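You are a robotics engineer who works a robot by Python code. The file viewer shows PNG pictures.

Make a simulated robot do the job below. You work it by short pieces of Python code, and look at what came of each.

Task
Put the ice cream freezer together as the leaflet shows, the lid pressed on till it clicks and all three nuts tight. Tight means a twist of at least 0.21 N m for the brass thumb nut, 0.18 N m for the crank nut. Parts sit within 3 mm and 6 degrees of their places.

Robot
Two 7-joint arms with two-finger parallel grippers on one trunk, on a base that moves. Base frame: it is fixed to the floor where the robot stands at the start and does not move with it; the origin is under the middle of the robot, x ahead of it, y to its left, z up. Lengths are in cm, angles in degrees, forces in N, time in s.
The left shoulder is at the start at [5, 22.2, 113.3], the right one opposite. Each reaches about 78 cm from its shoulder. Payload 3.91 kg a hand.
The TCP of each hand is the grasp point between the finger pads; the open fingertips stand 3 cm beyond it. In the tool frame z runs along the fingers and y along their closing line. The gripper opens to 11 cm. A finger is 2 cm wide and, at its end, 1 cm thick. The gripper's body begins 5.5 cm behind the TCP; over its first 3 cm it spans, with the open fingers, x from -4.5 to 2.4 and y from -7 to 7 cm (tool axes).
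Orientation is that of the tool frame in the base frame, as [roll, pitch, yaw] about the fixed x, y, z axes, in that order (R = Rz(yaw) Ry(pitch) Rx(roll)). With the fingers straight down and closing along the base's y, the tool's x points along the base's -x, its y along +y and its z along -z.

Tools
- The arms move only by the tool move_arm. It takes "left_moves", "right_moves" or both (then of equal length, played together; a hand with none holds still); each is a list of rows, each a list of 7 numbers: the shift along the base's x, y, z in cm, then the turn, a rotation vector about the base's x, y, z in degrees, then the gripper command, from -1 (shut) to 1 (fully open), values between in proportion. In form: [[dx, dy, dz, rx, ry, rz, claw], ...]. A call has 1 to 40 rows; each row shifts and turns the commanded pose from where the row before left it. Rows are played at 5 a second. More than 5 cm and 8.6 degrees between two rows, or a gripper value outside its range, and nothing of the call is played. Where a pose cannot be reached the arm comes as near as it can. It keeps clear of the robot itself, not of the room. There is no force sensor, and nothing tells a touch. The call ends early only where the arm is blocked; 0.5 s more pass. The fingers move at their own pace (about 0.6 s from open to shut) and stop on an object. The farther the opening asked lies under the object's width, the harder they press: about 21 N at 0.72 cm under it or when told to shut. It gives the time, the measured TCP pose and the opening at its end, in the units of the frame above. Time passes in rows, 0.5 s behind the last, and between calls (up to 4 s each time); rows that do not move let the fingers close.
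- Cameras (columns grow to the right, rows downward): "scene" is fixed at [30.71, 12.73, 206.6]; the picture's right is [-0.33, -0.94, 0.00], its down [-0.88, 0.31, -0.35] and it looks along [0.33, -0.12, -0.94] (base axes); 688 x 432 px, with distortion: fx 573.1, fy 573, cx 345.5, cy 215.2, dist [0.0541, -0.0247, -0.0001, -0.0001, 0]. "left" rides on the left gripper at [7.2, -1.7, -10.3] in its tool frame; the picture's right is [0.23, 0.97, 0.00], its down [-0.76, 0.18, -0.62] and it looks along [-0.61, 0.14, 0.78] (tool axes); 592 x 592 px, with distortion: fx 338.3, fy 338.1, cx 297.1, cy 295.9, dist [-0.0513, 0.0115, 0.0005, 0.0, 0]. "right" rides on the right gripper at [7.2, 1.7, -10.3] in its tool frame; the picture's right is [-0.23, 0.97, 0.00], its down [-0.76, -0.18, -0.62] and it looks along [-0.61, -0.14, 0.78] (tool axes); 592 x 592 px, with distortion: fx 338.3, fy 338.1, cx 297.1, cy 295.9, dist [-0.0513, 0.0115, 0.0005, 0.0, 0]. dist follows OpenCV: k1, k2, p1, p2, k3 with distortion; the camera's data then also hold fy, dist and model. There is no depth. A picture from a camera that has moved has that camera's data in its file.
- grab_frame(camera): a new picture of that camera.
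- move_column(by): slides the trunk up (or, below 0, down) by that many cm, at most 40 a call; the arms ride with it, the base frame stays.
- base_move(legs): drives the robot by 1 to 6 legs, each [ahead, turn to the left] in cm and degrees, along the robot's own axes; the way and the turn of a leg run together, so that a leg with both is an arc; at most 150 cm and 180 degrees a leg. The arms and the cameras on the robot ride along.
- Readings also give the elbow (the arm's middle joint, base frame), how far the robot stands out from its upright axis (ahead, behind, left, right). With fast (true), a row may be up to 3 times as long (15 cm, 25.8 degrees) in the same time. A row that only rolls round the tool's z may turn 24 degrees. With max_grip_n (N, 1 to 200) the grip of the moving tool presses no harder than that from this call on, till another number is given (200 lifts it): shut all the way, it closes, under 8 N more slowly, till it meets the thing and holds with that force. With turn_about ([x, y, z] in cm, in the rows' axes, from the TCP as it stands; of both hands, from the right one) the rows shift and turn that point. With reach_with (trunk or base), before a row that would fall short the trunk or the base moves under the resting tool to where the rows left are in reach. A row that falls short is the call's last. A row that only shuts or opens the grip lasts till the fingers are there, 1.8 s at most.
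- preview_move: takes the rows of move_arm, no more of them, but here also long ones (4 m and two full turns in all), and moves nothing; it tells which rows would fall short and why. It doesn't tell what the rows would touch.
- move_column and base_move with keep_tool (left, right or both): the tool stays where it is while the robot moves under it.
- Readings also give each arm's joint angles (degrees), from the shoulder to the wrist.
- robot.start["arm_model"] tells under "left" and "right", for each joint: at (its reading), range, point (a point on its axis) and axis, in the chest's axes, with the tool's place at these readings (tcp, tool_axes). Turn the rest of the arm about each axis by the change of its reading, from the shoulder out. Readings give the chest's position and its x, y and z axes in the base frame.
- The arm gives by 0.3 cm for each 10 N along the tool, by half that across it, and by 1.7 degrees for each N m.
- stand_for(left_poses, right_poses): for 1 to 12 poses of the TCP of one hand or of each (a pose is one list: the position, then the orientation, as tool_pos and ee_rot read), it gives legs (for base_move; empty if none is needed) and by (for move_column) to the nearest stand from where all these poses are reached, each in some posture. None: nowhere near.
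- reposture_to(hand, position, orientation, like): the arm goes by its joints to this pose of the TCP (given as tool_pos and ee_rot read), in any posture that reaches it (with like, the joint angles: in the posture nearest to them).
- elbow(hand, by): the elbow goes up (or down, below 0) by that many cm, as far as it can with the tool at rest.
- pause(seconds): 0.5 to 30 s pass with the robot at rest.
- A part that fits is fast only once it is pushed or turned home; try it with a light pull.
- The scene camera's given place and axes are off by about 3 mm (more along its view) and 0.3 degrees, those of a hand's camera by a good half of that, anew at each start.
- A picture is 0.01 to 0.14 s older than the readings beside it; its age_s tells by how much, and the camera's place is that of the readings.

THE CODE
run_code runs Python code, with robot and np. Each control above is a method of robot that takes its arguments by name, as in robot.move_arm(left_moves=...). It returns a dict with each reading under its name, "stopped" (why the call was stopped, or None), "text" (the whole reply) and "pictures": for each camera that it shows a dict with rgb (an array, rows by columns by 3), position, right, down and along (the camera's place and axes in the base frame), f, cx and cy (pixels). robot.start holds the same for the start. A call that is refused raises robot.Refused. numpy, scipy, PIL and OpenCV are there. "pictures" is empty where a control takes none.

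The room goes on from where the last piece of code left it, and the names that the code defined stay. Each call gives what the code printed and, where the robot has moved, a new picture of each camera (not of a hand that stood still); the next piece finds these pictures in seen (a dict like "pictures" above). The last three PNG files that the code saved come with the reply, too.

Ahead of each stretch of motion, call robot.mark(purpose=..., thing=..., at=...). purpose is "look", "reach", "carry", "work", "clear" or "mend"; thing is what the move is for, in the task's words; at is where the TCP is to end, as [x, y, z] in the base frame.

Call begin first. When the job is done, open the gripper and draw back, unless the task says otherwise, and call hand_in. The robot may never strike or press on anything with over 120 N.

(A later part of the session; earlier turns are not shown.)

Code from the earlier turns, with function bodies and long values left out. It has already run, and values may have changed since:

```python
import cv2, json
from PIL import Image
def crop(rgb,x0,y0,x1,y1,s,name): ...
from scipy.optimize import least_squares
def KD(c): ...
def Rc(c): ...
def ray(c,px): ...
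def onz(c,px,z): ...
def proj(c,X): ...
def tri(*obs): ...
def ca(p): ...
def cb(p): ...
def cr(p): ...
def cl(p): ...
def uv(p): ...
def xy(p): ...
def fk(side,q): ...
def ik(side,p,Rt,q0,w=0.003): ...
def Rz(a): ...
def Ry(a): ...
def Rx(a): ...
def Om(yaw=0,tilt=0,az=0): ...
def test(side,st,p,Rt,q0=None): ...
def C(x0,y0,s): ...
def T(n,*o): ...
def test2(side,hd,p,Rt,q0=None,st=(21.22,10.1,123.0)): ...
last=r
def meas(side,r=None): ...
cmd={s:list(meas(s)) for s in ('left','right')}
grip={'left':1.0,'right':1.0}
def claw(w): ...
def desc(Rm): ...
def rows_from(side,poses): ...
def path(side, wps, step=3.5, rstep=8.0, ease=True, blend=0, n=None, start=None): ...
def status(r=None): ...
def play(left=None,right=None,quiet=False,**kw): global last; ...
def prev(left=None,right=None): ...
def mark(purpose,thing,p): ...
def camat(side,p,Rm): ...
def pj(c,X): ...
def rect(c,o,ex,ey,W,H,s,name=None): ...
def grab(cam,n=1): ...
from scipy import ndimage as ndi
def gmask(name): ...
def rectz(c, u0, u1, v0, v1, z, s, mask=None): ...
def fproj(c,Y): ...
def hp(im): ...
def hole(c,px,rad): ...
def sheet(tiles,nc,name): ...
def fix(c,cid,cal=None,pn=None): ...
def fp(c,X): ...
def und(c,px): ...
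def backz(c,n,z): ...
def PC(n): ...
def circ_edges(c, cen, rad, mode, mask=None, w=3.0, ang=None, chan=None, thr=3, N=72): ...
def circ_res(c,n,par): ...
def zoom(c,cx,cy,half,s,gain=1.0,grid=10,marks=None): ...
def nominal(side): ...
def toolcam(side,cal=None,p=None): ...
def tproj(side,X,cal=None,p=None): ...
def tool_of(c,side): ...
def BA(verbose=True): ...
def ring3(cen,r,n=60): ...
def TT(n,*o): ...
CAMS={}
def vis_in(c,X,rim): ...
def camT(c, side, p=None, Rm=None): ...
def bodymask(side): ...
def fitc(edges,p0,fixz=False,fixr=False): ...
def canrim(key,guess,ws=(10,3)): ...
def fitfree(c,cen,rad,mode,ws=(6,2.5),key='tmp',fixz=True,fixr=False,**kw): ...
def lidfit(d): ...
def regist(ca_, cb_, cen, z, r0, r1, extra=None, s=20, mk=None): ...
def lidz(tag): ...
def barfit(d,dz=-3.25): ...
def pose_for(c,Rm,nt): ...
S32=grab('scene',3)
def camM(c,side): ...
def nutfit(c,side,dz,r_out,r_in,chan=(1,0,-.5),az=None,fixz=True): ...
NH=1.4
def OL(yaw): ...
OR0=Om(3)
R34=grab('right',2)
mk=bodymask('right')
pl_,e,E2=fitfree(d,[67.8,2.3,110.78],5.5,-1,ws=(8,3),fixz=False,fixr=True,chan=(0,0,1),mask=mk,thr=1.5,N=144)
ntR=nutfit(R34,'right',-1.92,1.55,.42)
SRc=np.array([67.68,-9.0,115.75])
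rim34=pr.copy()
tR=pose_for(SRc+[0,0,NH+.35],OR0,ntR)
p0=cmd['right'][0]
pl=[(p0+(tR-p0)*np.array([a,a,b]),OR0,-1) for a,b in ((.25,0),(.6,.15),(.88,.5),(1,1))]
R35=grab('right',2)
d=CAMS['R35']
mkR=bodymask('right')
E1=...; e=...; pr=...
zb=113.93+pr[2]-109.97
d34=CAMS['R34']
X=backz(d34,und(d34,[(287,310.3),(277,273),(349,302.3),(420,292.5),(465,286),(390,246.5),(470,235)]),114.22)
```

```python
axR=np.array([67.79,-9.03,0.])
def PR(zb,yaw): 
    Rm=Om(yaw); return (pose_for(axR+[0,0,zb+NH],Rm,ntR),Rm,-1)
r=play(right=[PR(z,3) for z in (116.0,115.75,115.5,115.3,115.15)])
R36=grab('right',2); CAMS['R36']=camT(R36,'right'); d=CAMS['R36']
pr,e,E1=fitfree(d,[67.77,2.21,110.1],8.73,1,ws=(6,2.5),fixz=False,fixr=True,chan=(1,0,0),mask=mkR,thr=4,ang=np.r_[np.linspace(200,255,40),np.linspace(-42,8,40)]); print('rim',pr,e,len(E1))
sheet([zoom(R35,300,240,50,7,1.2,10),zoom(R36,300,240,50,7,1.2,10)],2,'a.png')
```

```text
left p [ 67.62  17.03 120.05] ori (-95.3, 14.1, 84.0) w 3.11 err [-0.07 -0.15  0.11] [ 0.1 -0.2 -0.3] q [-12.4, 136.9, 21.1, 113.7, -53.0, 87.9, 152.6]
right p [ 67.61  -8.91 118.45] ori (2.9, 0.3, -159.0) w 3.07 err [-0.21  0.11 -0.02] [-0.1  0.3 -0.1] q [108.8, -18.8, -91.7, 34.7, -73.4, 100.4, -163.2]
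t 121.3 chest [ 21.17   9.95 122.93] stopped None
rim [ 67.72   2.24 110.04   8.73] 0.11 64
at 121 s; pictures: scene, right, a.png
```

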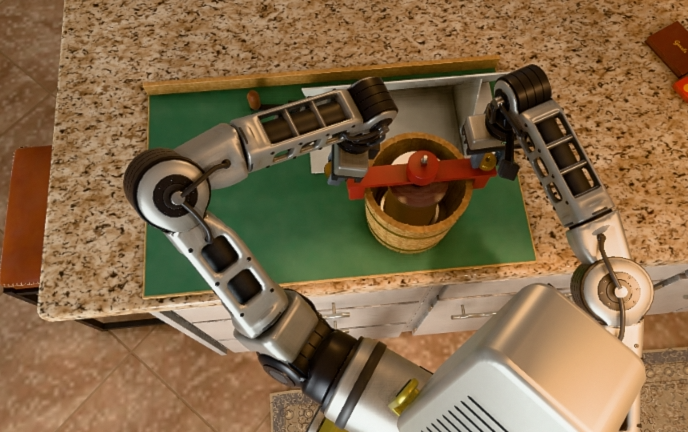

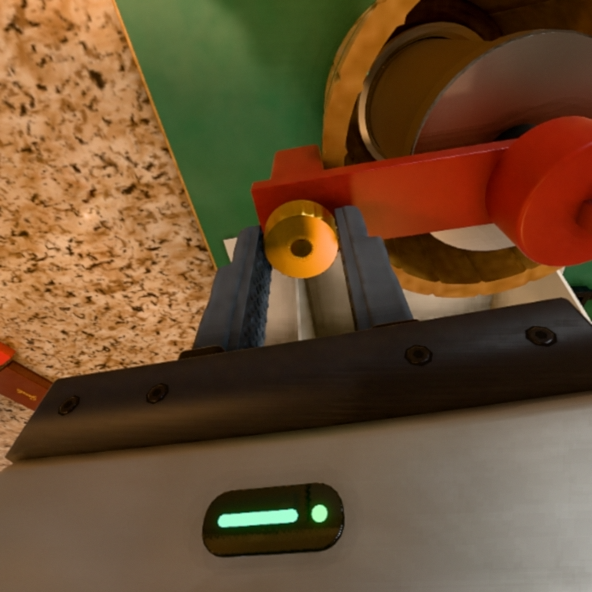

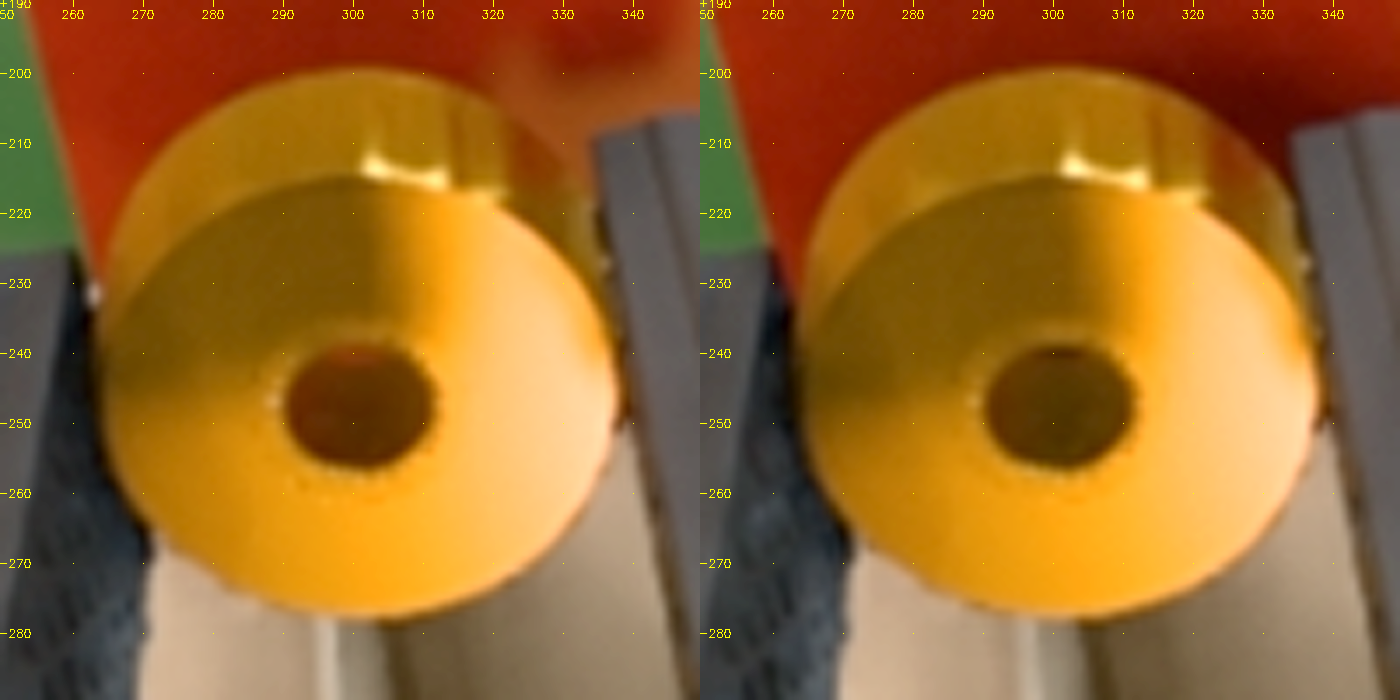

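```python
def rimR(c,g=(67.72,2.24,110.0)):
    d=camT(c,'right'); pr,e,E1=fitfree(d,g,8.73,1,ws=(8,2.5),fixz=False,fixr=True,chan=(1,0,0),mask=mkR,thr=4,ang=np.r_[np.linspace(200,255,40),np.linspace(-42,8,40)]); print('rim',pr,e,len(E1)); return pr
axR=np.array([67.77,-9.02,0.])
r=play(right=[PR(z,3) for z in (114.9,114.65,114.4)])
R37=grab('right',2); pr=rimR(R37)
print('nut bottom above bar',114.4-(pr[2]-109.97+113.93))
sheet([zoom(R36,300,240,50,7,1.2,10),zoom(R37,300,240,50,7,1.2,10)],2,'a.png')
```

```text
left p [ 67.54  16.96 120.08] ori (-95.3, 14.1, 83.0) w 3.11 err [-0.14 -0.22  0.14] [ 0.1 -0.3 -0.4] q [-12.4, 136.9, 21.1, 113.7, -53.0, 87.9, 152.6]
right p [ 67.66  -8.91 117.84] ori (2.9, 0.3, -159.0) w 3.06 err [-0.14  0.09  0.12] [-0.1  0.3 -0.1] q [108.1, -18.3, -91.9, 35.8, -73.6, 99.7, -162.7]
t 122.2 chest [ 21.19  10.11 123.02] stopped None
rim [ 67.73   2.22 110.03   8.73] 0.12 62
nut bottom above bar 0.4085206557983838
at 122 s; pictures: scene, right, a.png
```

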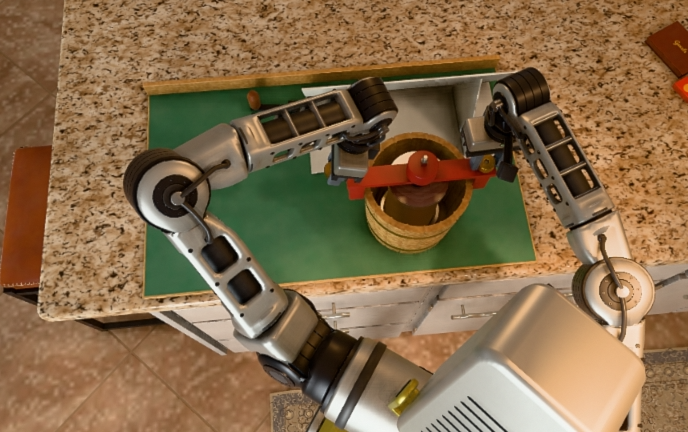

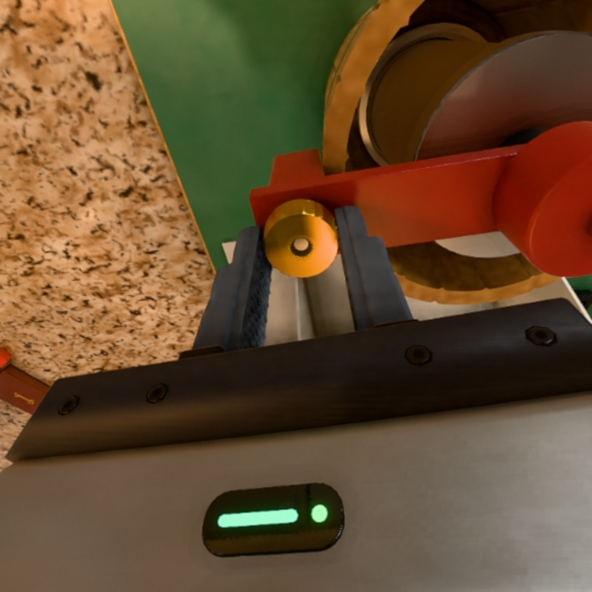

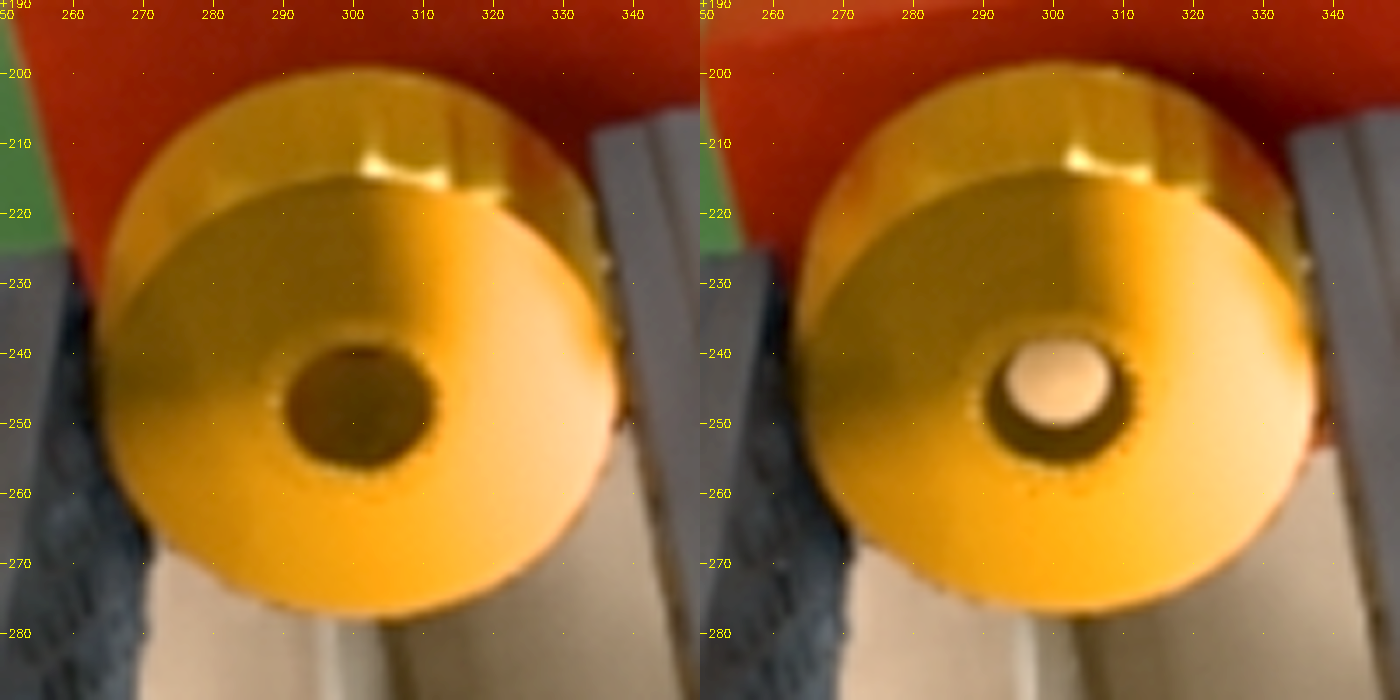

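```python
mark("work","brass thumb nut",cmd['right'][0]-[0,0,.4])
def roll(side,deg,step=20,g=-1):
    p,Rm=cmd[side]; n=int(np.ceil(abs(deg)/step))
    return [(p.copy(),Rz(deg*(i+1)/n)@Rm,g) for i in range(n)]
def rollfrom(p,Rm,deg,step=20,g=-1):
    n=int(np.ceil(abs(deg)/step)); return [(np.array(p,float),Rz(deg*(i+1)/n)@Rm,g) for i in range(n)]
p1=cmd['right'][0]-[0,0,.15]
pl=[(p1,Om(-3),-1)]+rollfrom(p1,Om(-3),-114,19)
r=play(right=pl)
R38=grab('right',2)
sheet([zoom(R37,300,240,50,7,1.2,10),zoom(R38,300,240,50,7,1.2,10)],2,'a.png')
```

```text
left p [ 67.51  16.99 120.06] ori (-95.3, 14.1, 83.0) w 3.11 err [-0.18 -0.19  0.12] [ 0.1 -0.3 -0.4] q [-12.8, 136.3, 21.9, 113.6, -53.4, 88.6, 153.1]
right p [ 67.37  -9.02 117.8 ] ori (-117.0, 0.4, 167.0) w 3.0 err [-0.43 -0.01  0.23] [ 0.1  0.4 -0. ] q [110.7, -18.1, -98.8, 36.4, -65.8, 97.4, -43.5]
t 124.1 chest [ 21.16  10.12 122.91] stopped None
at 124 s; pictures: scene, right, a.png
```

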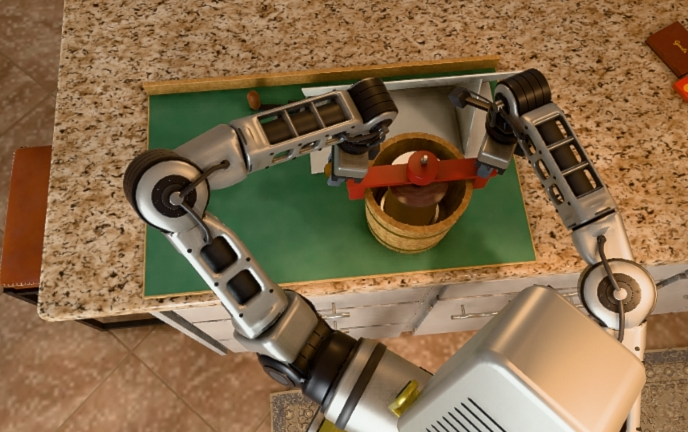

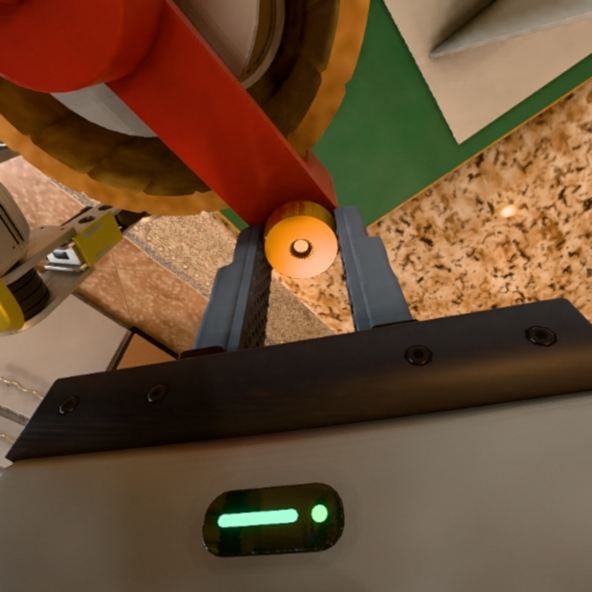

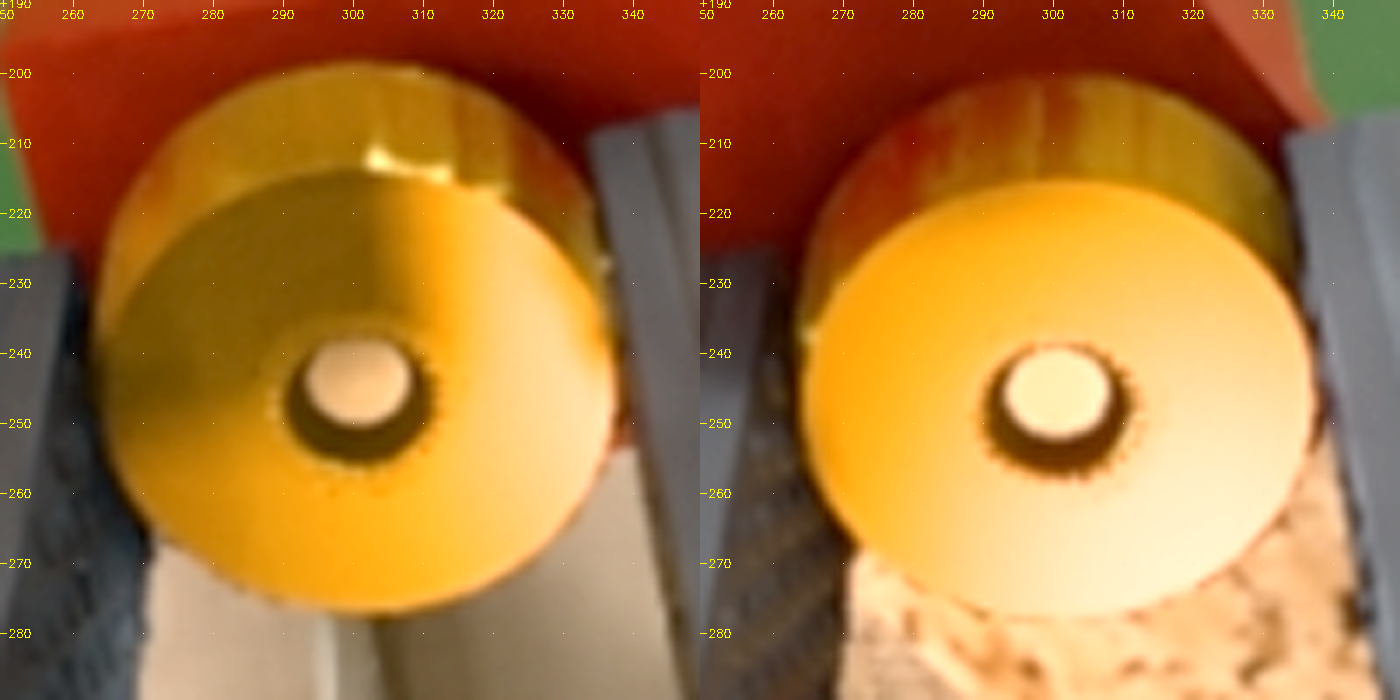

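```python
def bucket_shift(Sa=None,verbose=True):
    Sb=grab('scene',3); Sa=Sa or S32
    out=[]
    for nm,(cx_,cy_,hw,hh) in dict(foot=(405,238,30,14),rimnear=(395,218,22,12),housing=(423,172,20,16),barL=(378,180,14,14),mat=(300,283,25,12)).items():
        A=Sa['rgb'][cy_-hh:cy_+hh,cx_-hw:cx_+hw].astype(np.float32); A=A[...,0]-.6*A[...,1]; B=Sb['rgb'].astype(np.float32); B=B[...,0]-.6*B[...,1]
        yy,xx=np.mgrid[cy_-hh:cy_+hh,cx_-hw:cx_+hw]; A=ndi.gaussian_filter(Sa['rgb'].astype(np.float32)@np.float32([1,-.6,0]),.8)[yy,xx]; B=ndi.gaussian_filter(B,.8)
        def f(p):
            b=ndi.map_coordinates(B,[yy+p[1],xx+p[0]],order=1); return ((b-b.mean())/b.std()-(A-A.mean())/A.std()).ravel()
        r_=least_squares(f,[0.01,0.01],loss='soft_l1',f_scale=.2,diff_step=None,jac='3-point',x_scale=.3); out.append((nm,(np.array([-r_.x[1],-r_.x[0]])*.18).round(2).tolist(),round(float(np.sqrt((r_.fun**2).mean())),2)))
    if verbose: print('shift (u,v) cm',out)
    return Sb
S38=bucket_shift()
print('cam tool',tool_of(R38,'right')[0],desc(tool_of(R38,'right')[1]),'| before',tool_of(R37,'right')[0])
print(fk('right',last['right_joint angles'])[0]@Rz(-34.7).T+uv(last['chest position']))
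```

```text
shift (u,v) cm [('foot', [-0.03, -0.0], 0.21), ('rimnear', [-0.06, -0.0], 0.19), ('housing', [-0.11, -0.04], 0.39), ('barL', [-0.07, -0.3], 0.23), ('mat', [0.04, -0.35], 0.18)]
cam tool [ 67.47  -9.05 117.81] (-117.0, 0.5, 174.0) | before [ 67.54  -8.95 117.85]
[ 67.58  -8.7  117.7 ]
at 124 s; pictures: none, as the robot has not moved
```

```python
def tipoff(c,cx=300.7,cy=247.5,name=None):
    return zoom(c,300,240,50,7,1.0,10)
p1=np.array([67.63,-9.02,117.55])
pl=[(p1,Om(-123),-1)]+rollfrom(p1,Om(-123),-200,20)
r_=prev(right=pl)
r=play(right=pl,max_grip_n=12)
R39=grab('right',2); print('cam tool',tool_of(R39,'right')[0],desc(tool_of(R39,'right')[1]))
sheet([tipoff(R38),tipoff(R39)],2,'a.png')
```

```text
every row is in reach
left p [ 67.59  16.96 120.06] ori (-95.3, 14.1, 84.0) w 3.11 err [-0.1  -0.22  0.12] [ 0.1 -0.2 -0.3] q [-12.7, 136.3, 22.0, 113.5, -53.3, 88.8, 153.0]
right p [ 67.53  -8.7  117.73] ori (37.0, 0.1, 37.0) w 3.03 err [-0.1   0.32  0.18] [ 0.1 -0.1 -0. ] q [117.5, -19.3, -115.8, 38.1, -47.1, 91.0, 159.7]
t 126.7 chest [ 21.11   9.99 122.79] stopped None
cam tool [ 67.3   -8.8  117.66] (37.0, 0.1, -12.0)
at 127 s; pictures: scene, right, a.png
```

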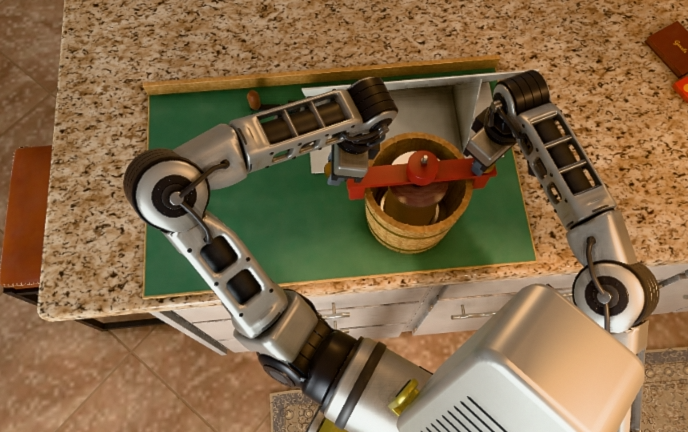

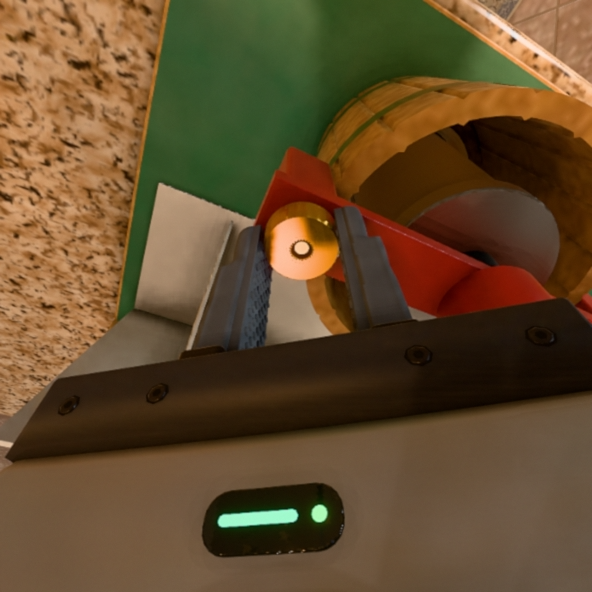

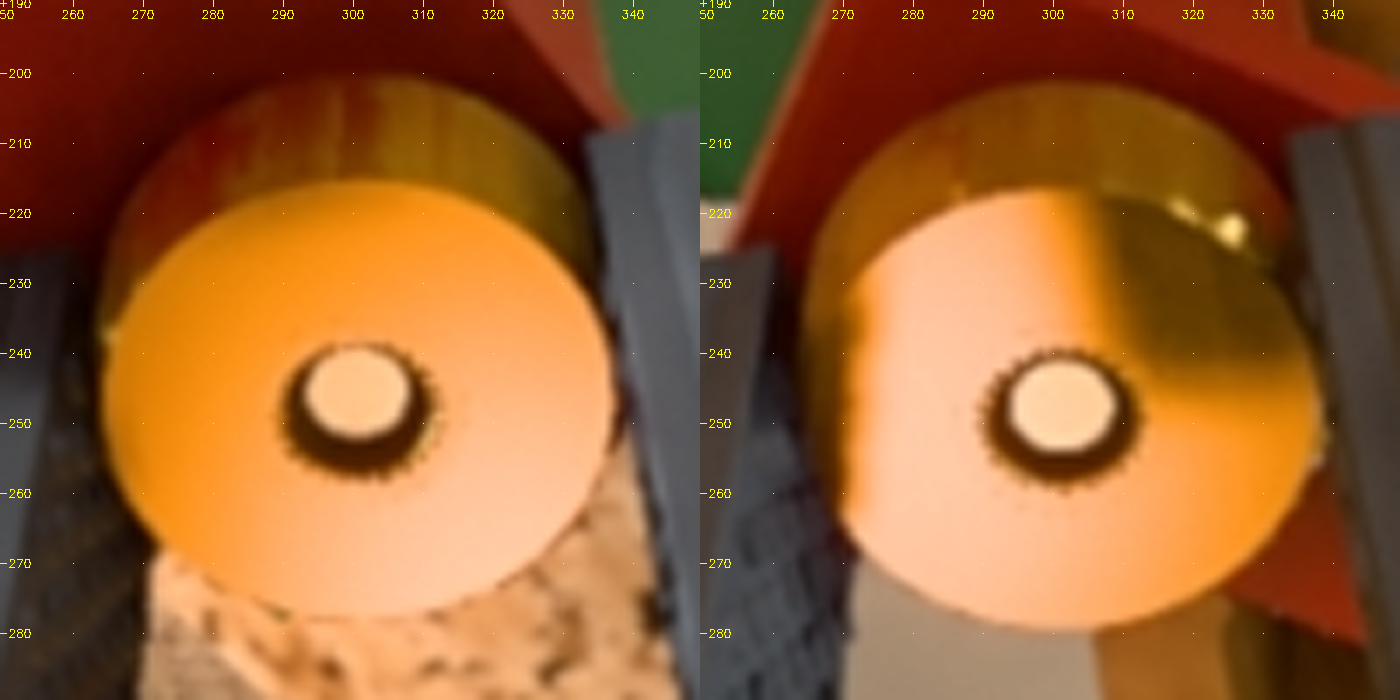

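```python
L39=grab('left',3); CAMS['L39']=camT(L39,'left'); d=CAMS['L39']
ntL=nutfit(L39,'left',-2.18,1.55,.42)
tp,e,_=fitfree(d,backz(d,und(d,[(282.7,303.8)]),115.35)[0],.3,-1,chan=(0,0,1),ws=(3,1.5),ang=np.linspace(160,370,30),fixr=True); print('tip',tp,e)
def edge_pts(c,p0,p1,w=4,n=12,chan=(1,-1,0)):
    g=cv2.GaussianBlur(c['rgb'].astype(np.float32)@np.float32(chan),(0,0),.7); p0=np.array(p0,float);p1=np.array(p1,float)
    t=(p1-p0)/np.linalg.norm(p1-p0); nn=np.array([-t[1],t[0]]); ss=np.arange(-w,w+.01,.25); out=[]
    for a in np.linspace(0,1,n):
        q=p0+a*(p1-p0)+ss[:,None]*nn; v=np.abs(np.gradient(ndi.gaussian_filter1d(ndi.map_coordinates(g,[q[:,1],q[:,0]],order=1),2)))
        i=1+np.argmax(v[1:-1]); dd=.5*(v[i-1]-v[i+1])/(v[i-1]-2*v[i]+v[i+1]); out.append(p0+a*(p1-p0)+(ss[i]+dd*.25)*nn)
    return np.array(out)
e1=backz(d,und(d,edge_pts(L39,(254.5,262),(246.5,330))),113.82); e2=backz(d,und(d,edge_pts(L39,(318,272),(308,338),chan=(1,-1.3,0))),113.82)
print('bar edges u',np.median(e1[:,0]),np.median(e2[:,0]))
axL=np.r_[tp[:2],0]; zoff=115.35-115.46
def PL(zb,yaw):
    Rm=OL(yaw); return (pose_for(axL+[0,0,zb+NH],Rm,ntL),Rm,-1)
tL=PL(115.35+.35,265)[0]; p0=cmd['left'][0]; print(tL)
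mark("carry","brass thumb nut",tL)
r=play(left=[(p0+(tL-p0)*np.array([a,a,b]),OL(265),-1) for a,b in ((.25,0),(.6,.15),(.88,.5),(1,1))])
L40=grab('left',2); CAMS['L40']=camT(L40,'left')
sheet([zoom(L39,298,250,90,4,1.2,10),zoom(L40,298,250,90,4,1.2,10)],2,'a.png')
```

```text
left hole [ 67.74  17.86 117.76   0.42] 0.14 outer [ 53.43  22.16 117.76  16.46] 0.0 in tool [ 0.14 -0.    2.28]
tip [ 67.67  13.75 115.35   0.3 ] 0.18
bar edges u 65.86788293339296 69.45602373417628
[ 67.61  13.06 119.28]
left p [ 67.5   12.85 119.36] ori (-95.3, 14.1, 84.0) w 3.11 err [-0.12 -0.21  0.08] [ 0.1 -0.2 -0.3] q [-21.8, 139.6, 30.5, 110.1, -52.6, 88.1, 157.6]
right p [ 67.53  -8.71 117.73] ori (37.0, 0.2, 37.0) w 3.03 err [-0.1   0.31  0.18] [ 0.1 -0.2 -0. ] q [117.5, -19.1, -115.8, 38.4, -47.1, 90.8, 159.8]
t 127.8 chest [ 21.25  10.1  122.79] stopped None
at 128 s; pictures: scene, left, a.png
```

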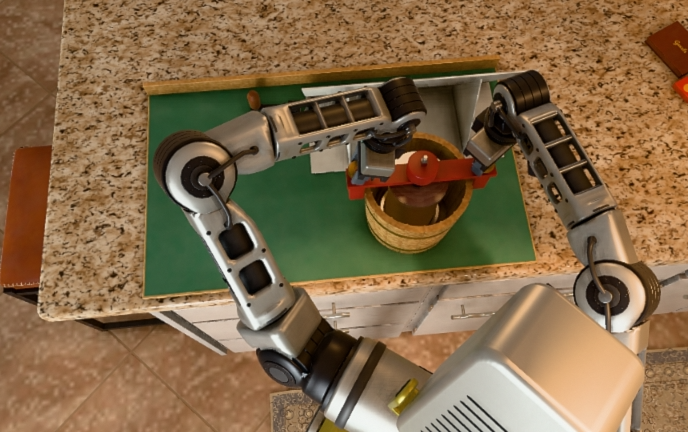

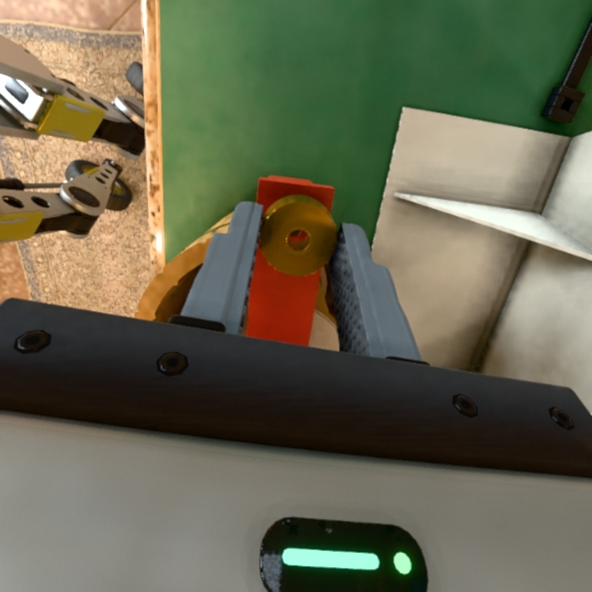

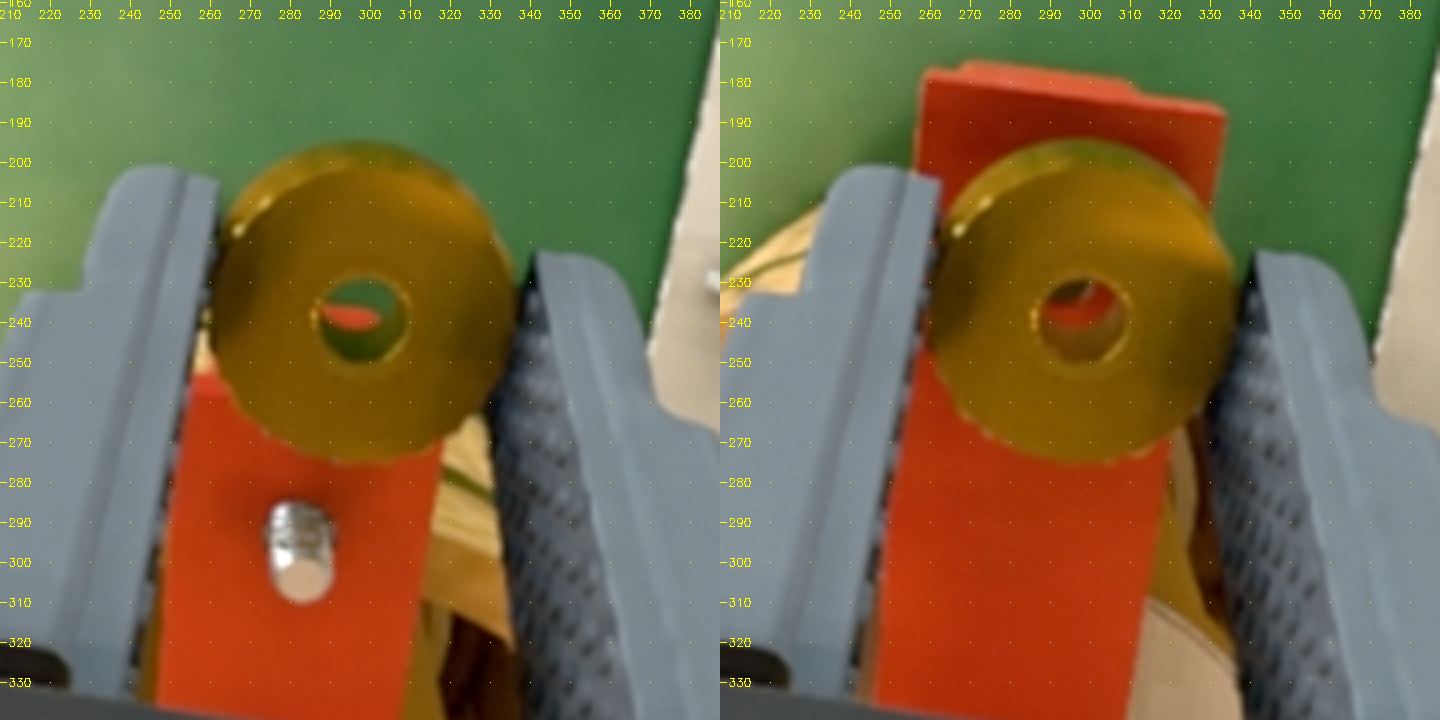

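```python
d=CAMS['L40']; zb=113.85
e1=backz(d,und(d,edge_pts(L40,(253.5,262),(246.5,330))),zb); e2=backz(d,und(d,edge_pts(L40,(319.5,272),(314.5,305),chan=(1,-1.3,0))),zb)
e3=backz(d,und(d,edge_pts(L40,(314,183.5),(330,185.5),w=3,n=6)),zb-.4); e4=backz(d,und(d,edge_pts(L40,(258,182),(256.5,198),w=3,n=6)),zb); e5=backz(d,und(d,edge_pts(L40,(333.5,192),(330.5,210),w=3,n=6)),zb)
print('edges',np.median(e1[:,0]),np.median(e2[:,0]),np.median(e4[:,0]),np.median(e5[:,0]),'end',np.median(e3[:,1]))
d9=CAMS['L39']; print('end before',backz(d9,und(d9,edge_pts(L39,(291,235.6),(300,236.5),w=2,n=5)),113.82-.4)[:,1])
print('stand corner',backz(d9,und(d9,[hole(L39,(392,150),.1) if False else (392,150)]),93.9))
mk_=bodymask('left'); cv2.fillPoly(mk_,[np.array([(150,330),(225,170),(350,170),(400,260),(440,380)])],0)
p,q_,A,B=regist(CAMS['L39'],d,(81,19),93.85,0,5.5,mk=(mk_,mk_)); print('shift of the stand',p*[1,1,100,57.3],q_)
print('nut axis',cmd['left'][0]+cmd['left'][1]@ntL)
```

```text
edges 65.80152628422088 69.35791368550133 65.75220866360554 69.34343979478702 end 15.61663218660053
end before [16.87 16.87 16.87 16.87 16.86]
stand corner [[78.31 22.11 93.9 ]]
shift of the stand [-0.11 -0.14 -0.52 -0.08] 0.97219914
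nut axis [ 67.67  13.75 117.1 ]
at 128 s; pictures: none, as the robot has not moved
```

```python
L40=grab('left',5); d=CAMS['L40']
ts=[]
for cu,cv_ in ((67.6,13.62),(67.6,13.8)):
    m=fp(d,np.r_[ring3([cu,cv_,115.38],.3,20),ring3([cu,cv_,115.2],.4,20),ring3([cu,cv_,113.85],.48,20)])
    ts.append(zoom(L40,298,232,22,16,1.6,5,m))
sheet(ts,2,'a.png')
```

```text
at 128 s; pictures: a.png
```

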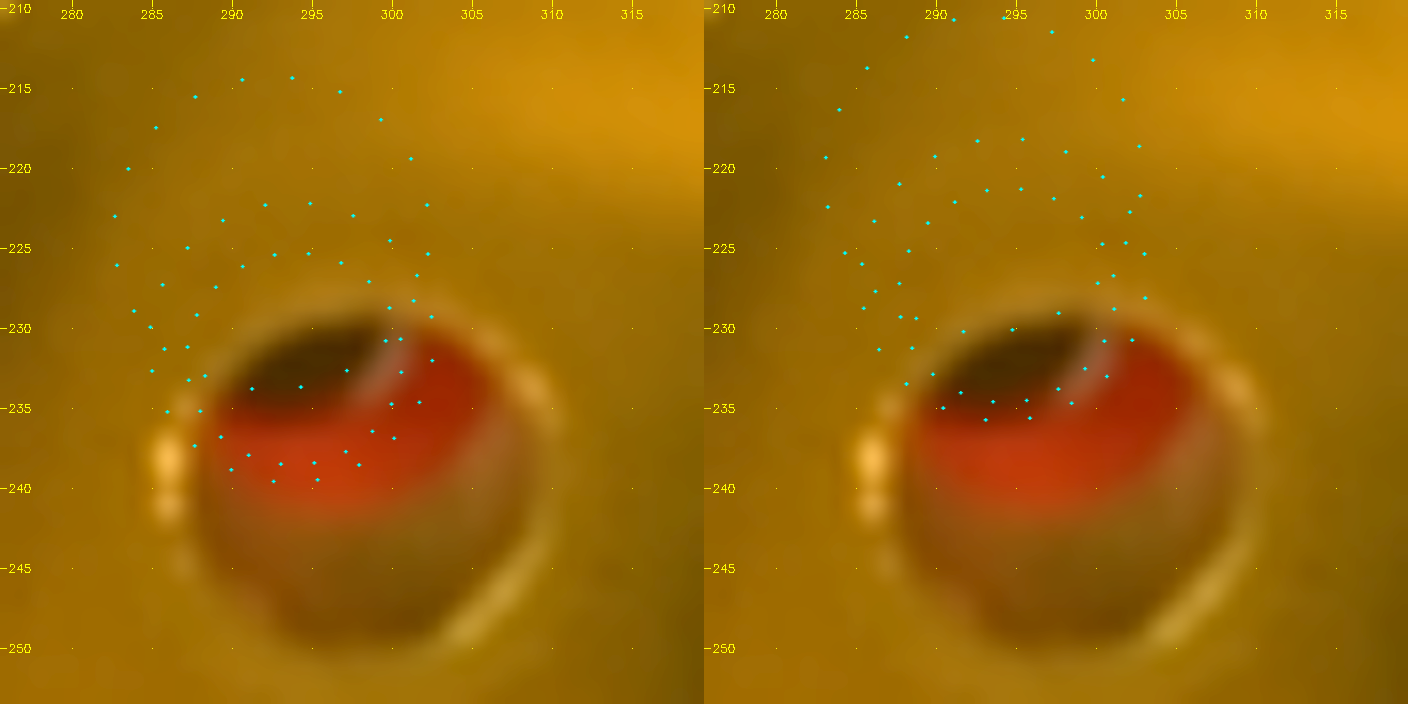

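```python
axL=np.array([67.59,13.78,0.])
r=play(left=[PL(z,265) for z in (115.6,115.35,115.1,114.85)])
ez=meas('left')[0][2]-cmd['left'][0][2]
if ez<0.3:
    r=play(left=[PL(z,265) for z in (114.55,114.3,114.1)])
L41=grab('left',2)
sheet([zoom(L40,298,235,50,7,1.2,10),zoom(L41,298,235,50,7,1.2,10)],2,'a.png')
```

```text
left p [ 67.47  12.96 118.42] ori (-95.3, 14.0, 84.0) w 3.11 err [-0.06 -0.14 -0.01] [-0.  -0.2 -0.3] q [-22.9, 138.4, 30.9, 111.4, -54.1, 87.4, 158.9]
right p [ 67.53  -8.71 117.73] ori (37.0, 0.2, 37.0) w 3.03 err [-0.1   0.31  0.18] [ 0.1 -0.2 -0. ] q [117.4, -19.1, -115.9, 38.5, -47.1, 90.6, 159.9]
t 128.8 chest [ 21.27  10.18 122.82] stopped None
left p [ 67.55  13.09 118.1 ] ori (-95.3, 13.9, 84.0) w 3.11 err [ 0.02 -0.01  0.42] [-0.1 -0.1 -0.3] q [-23.3, 138.4, 30.7, 111.8, -54.4, 86.6, 159.2]
right p [ 67.53  -8.7  117.73] ori (37.0, 0.2, 37.0) w 3.03 err [-0.1   0.32  0.18] [ 0.1 -0.2 -0. ] q [117.4, -19.1, -115.9, 38.5, -47.1, 90.6, 159.9]
t 129.6 chest [ 21.26  10.17 122.83] stopped None
at 130 s; pictures: scene, left, a.png
```

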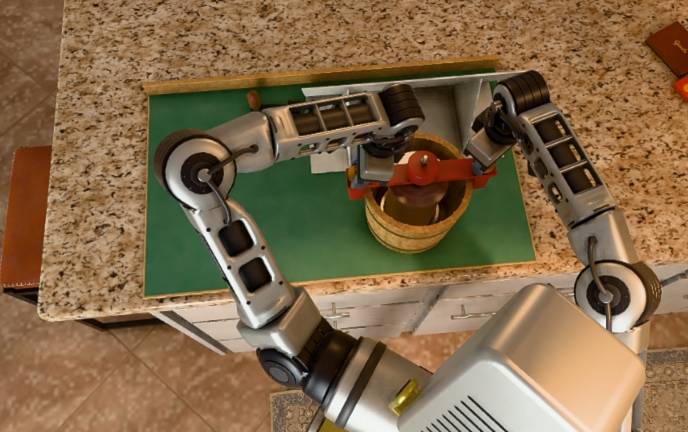

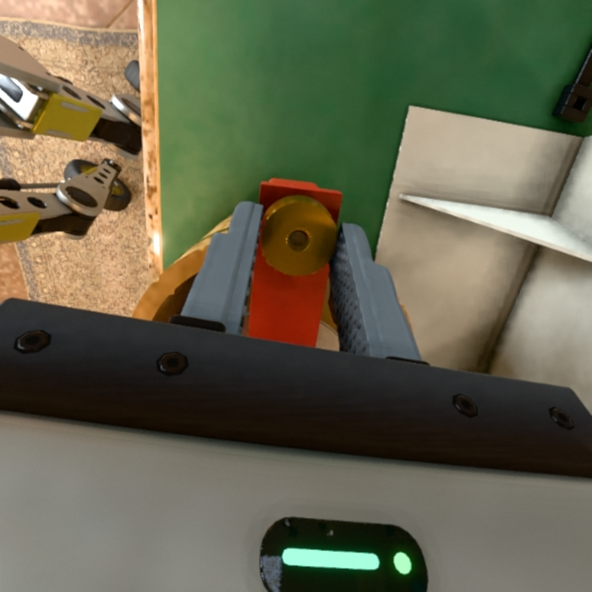

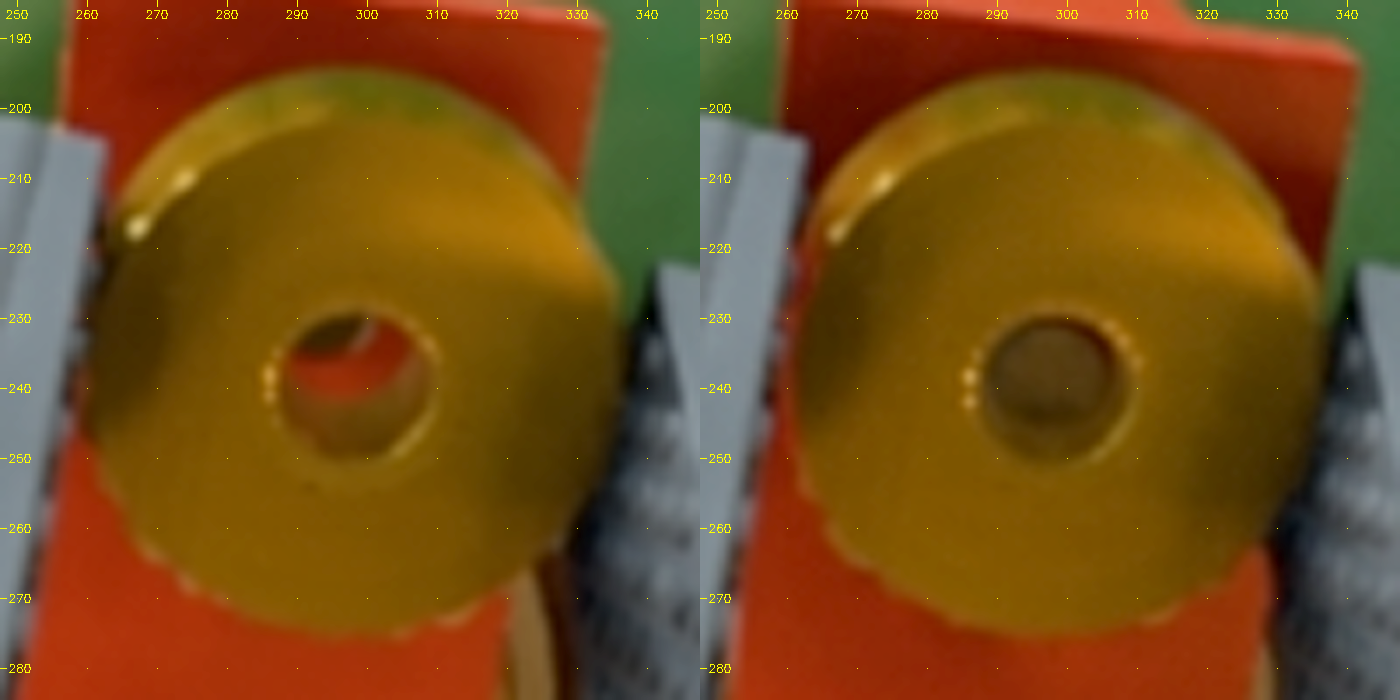

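```python
WO=claw(4.4)
pR=np.array([67.58,-8.93,117.45]); pL=np.array([67.56,13.76,117.55])
plL=[PL(114.2,265-8.5*(i+1)) for i in range(8)]
e=plL[-1]; eo=(e[0]+[0,0,.25],e[1],WO)
plL+=[eo,eo]+path('left',[(pL,Om(266),WO)],rstep=7.9,ease=False,start=eo)
Rr=cmd['right'][1]; pr0=cmd['right'][0]
plR=[(pr0,Rr,WO),(pr0,Rr,WO),(pR,Rr,WO)]+rollfrom(pR,Rr,326,21.8,WO)
print(len(plL),len(plR))
N=max(len(plL),len(plR)); plL+=[plL[-1]]*(N-len(plL)); plR+=[plR[-1]]*(N-len(plR))
r_=prev(left=plL,right=plR)
if 'every row' in r_['text']:
    mark("work","brass thumb nuts",pL)
    r=play(left=plL,right=plR,max_grip_n=12)
    L42=grab('left',2); R42=grab('right',2)
    sheet([zoom(L42,298,240,70,5,1.2,10),zoom(R42,300,240,70,5,1.2,10)],2,'a.png')
```

```text
19 18
every row is in reach
left p [ 67.65  13.7  117.76] ori (-94.0, 0.2, -157.0) w 4.42 err [ 0.09 -0.06  0.21] [-0.1  0.2 -0. ] q [-17.3, 126.5, 28.3, 115.5, -55.5, 81.3, 158.4]
right p [ 67.41  -8.78 117.41] ori (2.9, 0.1, -42.0) w 4.42 err [-0.17  0.15 -0.04] [-0.1 -0.1 -0.1] q [107.6, -16.6, -90.8, 39.2, -74.8, 99.2, -160.9]
t 133.8 chest [ 21.35  10.04 122.73] stopped None
at 134 s; pictures: scene, right, left, a.png
```

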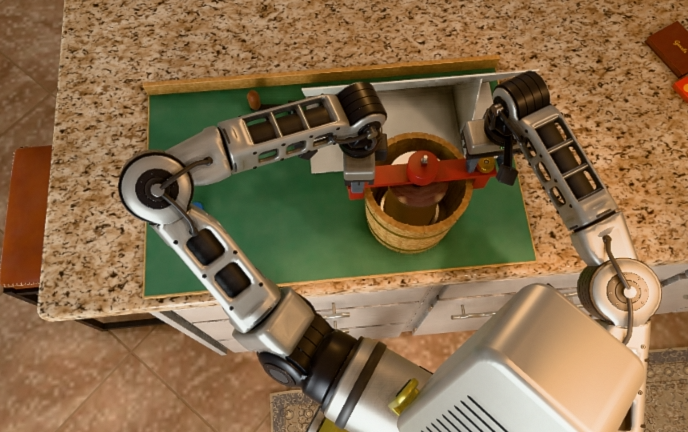

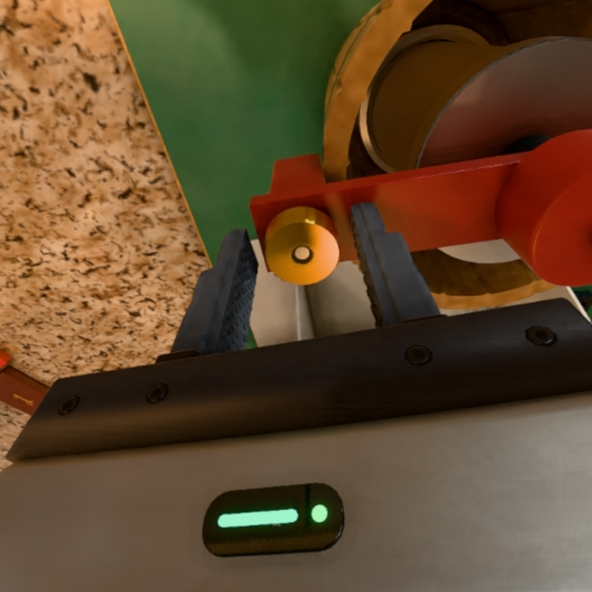

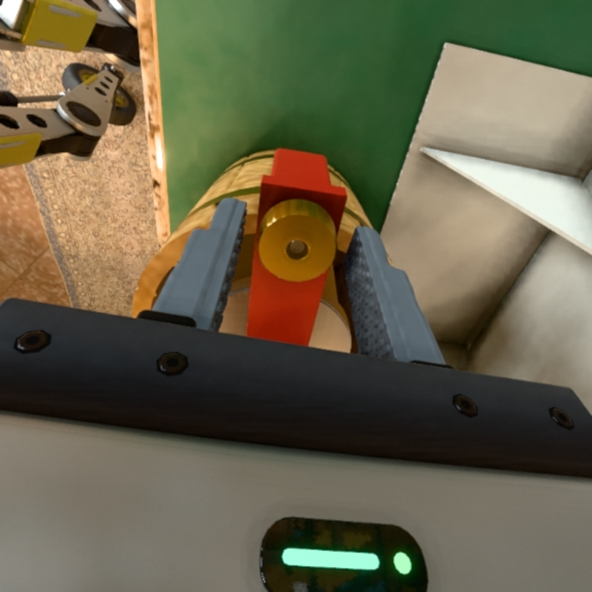

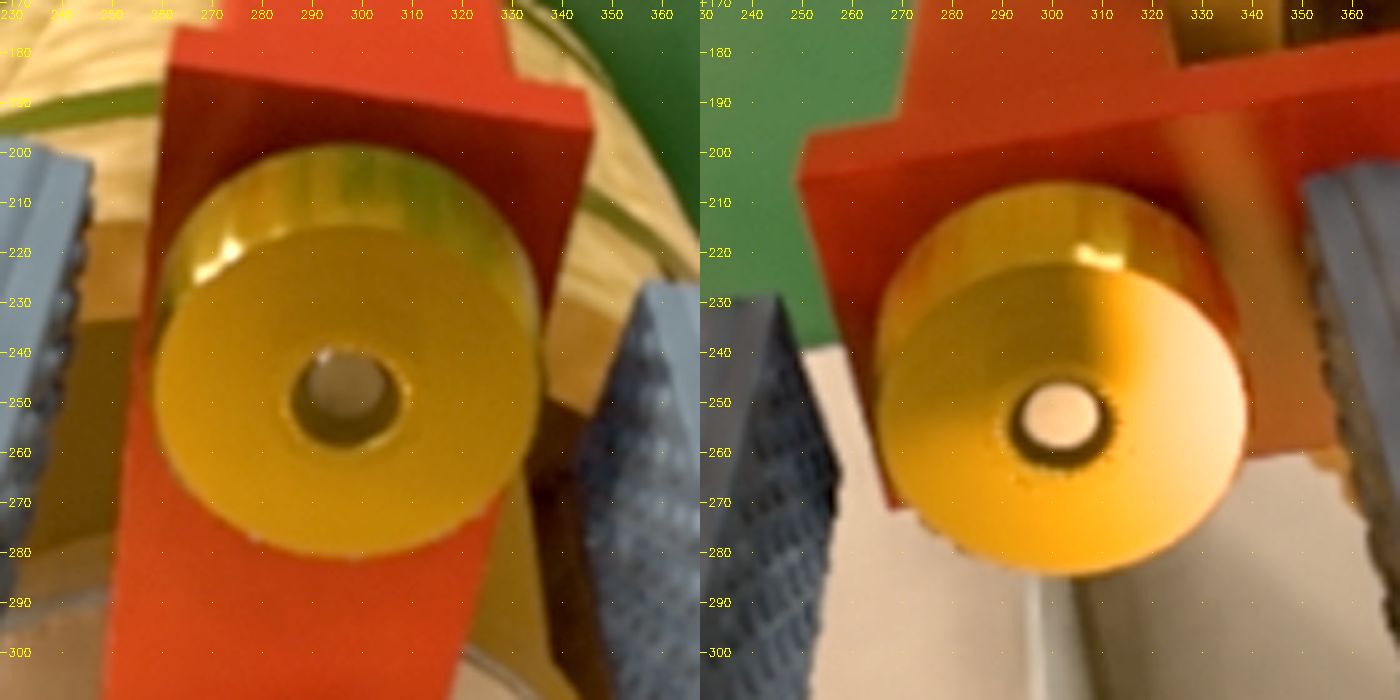

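```python
def nutstate(c,side,ztop,r_out=1.54,chan=(1,0,-.5)):
    p,Rm=cmd[side]; d=camT(c,side); ca_=uv(d['position'])-p; az=np.degrees(np.arctan2(ca_[1],ca_[0]))
    h,e2,_=fitfree(d,np.r_[p[:2],ztop],.42,1,chan=chan,ws=(8,2),fixr=True,thr=3,ang=az+np.linspace(60,300,40))
    t,e3,_=fitfree(d,np.r_[h[:2]+.08*ca_[:2]/7.4,ztop],.3,-1,chan=(.3,.3,.4),ws=(3,1.5),fixr=True,thr=2,ang=az+np.linspace(60,300,40))
    slope=np.hypot(*(uv(d['position'])-h[:3])[:2])/(uv(d['position'])[2]-ztop)
    depth=((t[:2]-h[:2])@ca_[:2]/np.linalg.norm(ca_[:2]))/slope
    print(side,'axis - TCP',(h[:2]-p[:2]).round(2),'tip below nut top',round(depth,2),e2,e3); return h,depth
hL,dL=nutstate(L42,'left',115.65); hR,dR=nutstate(R42,'right',115.8)
```

```text
left axis - TCP [-0.02 -0.11] tip below nut top 0.29 0.19 0.29
right axis - TCP [ 0.16 -0.01] tip below nut top 0.18 0.26 0.08
at 134 s; pictures: none, as the robot has not moved
```

```python
pL=np.array([67.54,13.66,117.35]); pR=np.array([67.70,-8.94,117.45])
def stroke(side,p,deg,step=20):
    Rm=cmd[side][1]; return [(p,Rm,grip[side]),(p,Rm,-1),(p,Rm,-1)]+rollfrom(p,Rm,-deg,step)
plL=stroke('left',pL,322); plR=stroke('right',pR,322)
r_=prev(left=plL,right=plR)
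if 'every row' in r_['text']:
    mark("work","brass thumb nuts",pL)
    r=play(left=plL,right=plR,max_grip_n=12)
    L43=grab('left',2); R43=grab('right',2)
    hL,dL=nutstate(L43,'left',115.55); hR,dR=nutstate(R43,'right',115.7)
    print([ (s_,desc(tool_of(c_,s_)[1])[0],desc(cmd[s_][1])[0]) for s_,c_ in (('left',L43),('right',R43))])
    sheet([zoom(L43,298,240,70,5,1.2,10),zoom(R43,300,240,70,5,1.2,10)],2,'a.png')
```

```text
every row is in reach
left p [ 67.47  13.66 117.41] ori (-56.2, 0.2, 34.0) w 3.01 err [-0.07 -0.    0.06] [ 0.1 -0.2 -0.2] q [-44.8, 113.3, 64.4, 115.9, -67.8, 97.7, -154.4]
right p [ 67.69  -8.94 117.35] ori (40.9, 0.2, -139.0) w 3.01 err [-0.01  0.   -0.1 ] [-0.1  0.2 -0.1] q [116.5, -19.4, -114.8, 37.8, -48.7, 91.3, 156.2]
t 139.2 chest [ 21.22  10.02 122.9 ] stopped None
left axis - TCP [ 0.11 -0.12] tip below nut top 0.18 0.27 0.08
right axis - TCP [0.08 0.05] tip below nut top 0.07 0.29 0.07
[('left', -56.0, -56.0), ('right', 40.9, 41.0)]
at 139 s; pictures: scene, right, left, a.png
```

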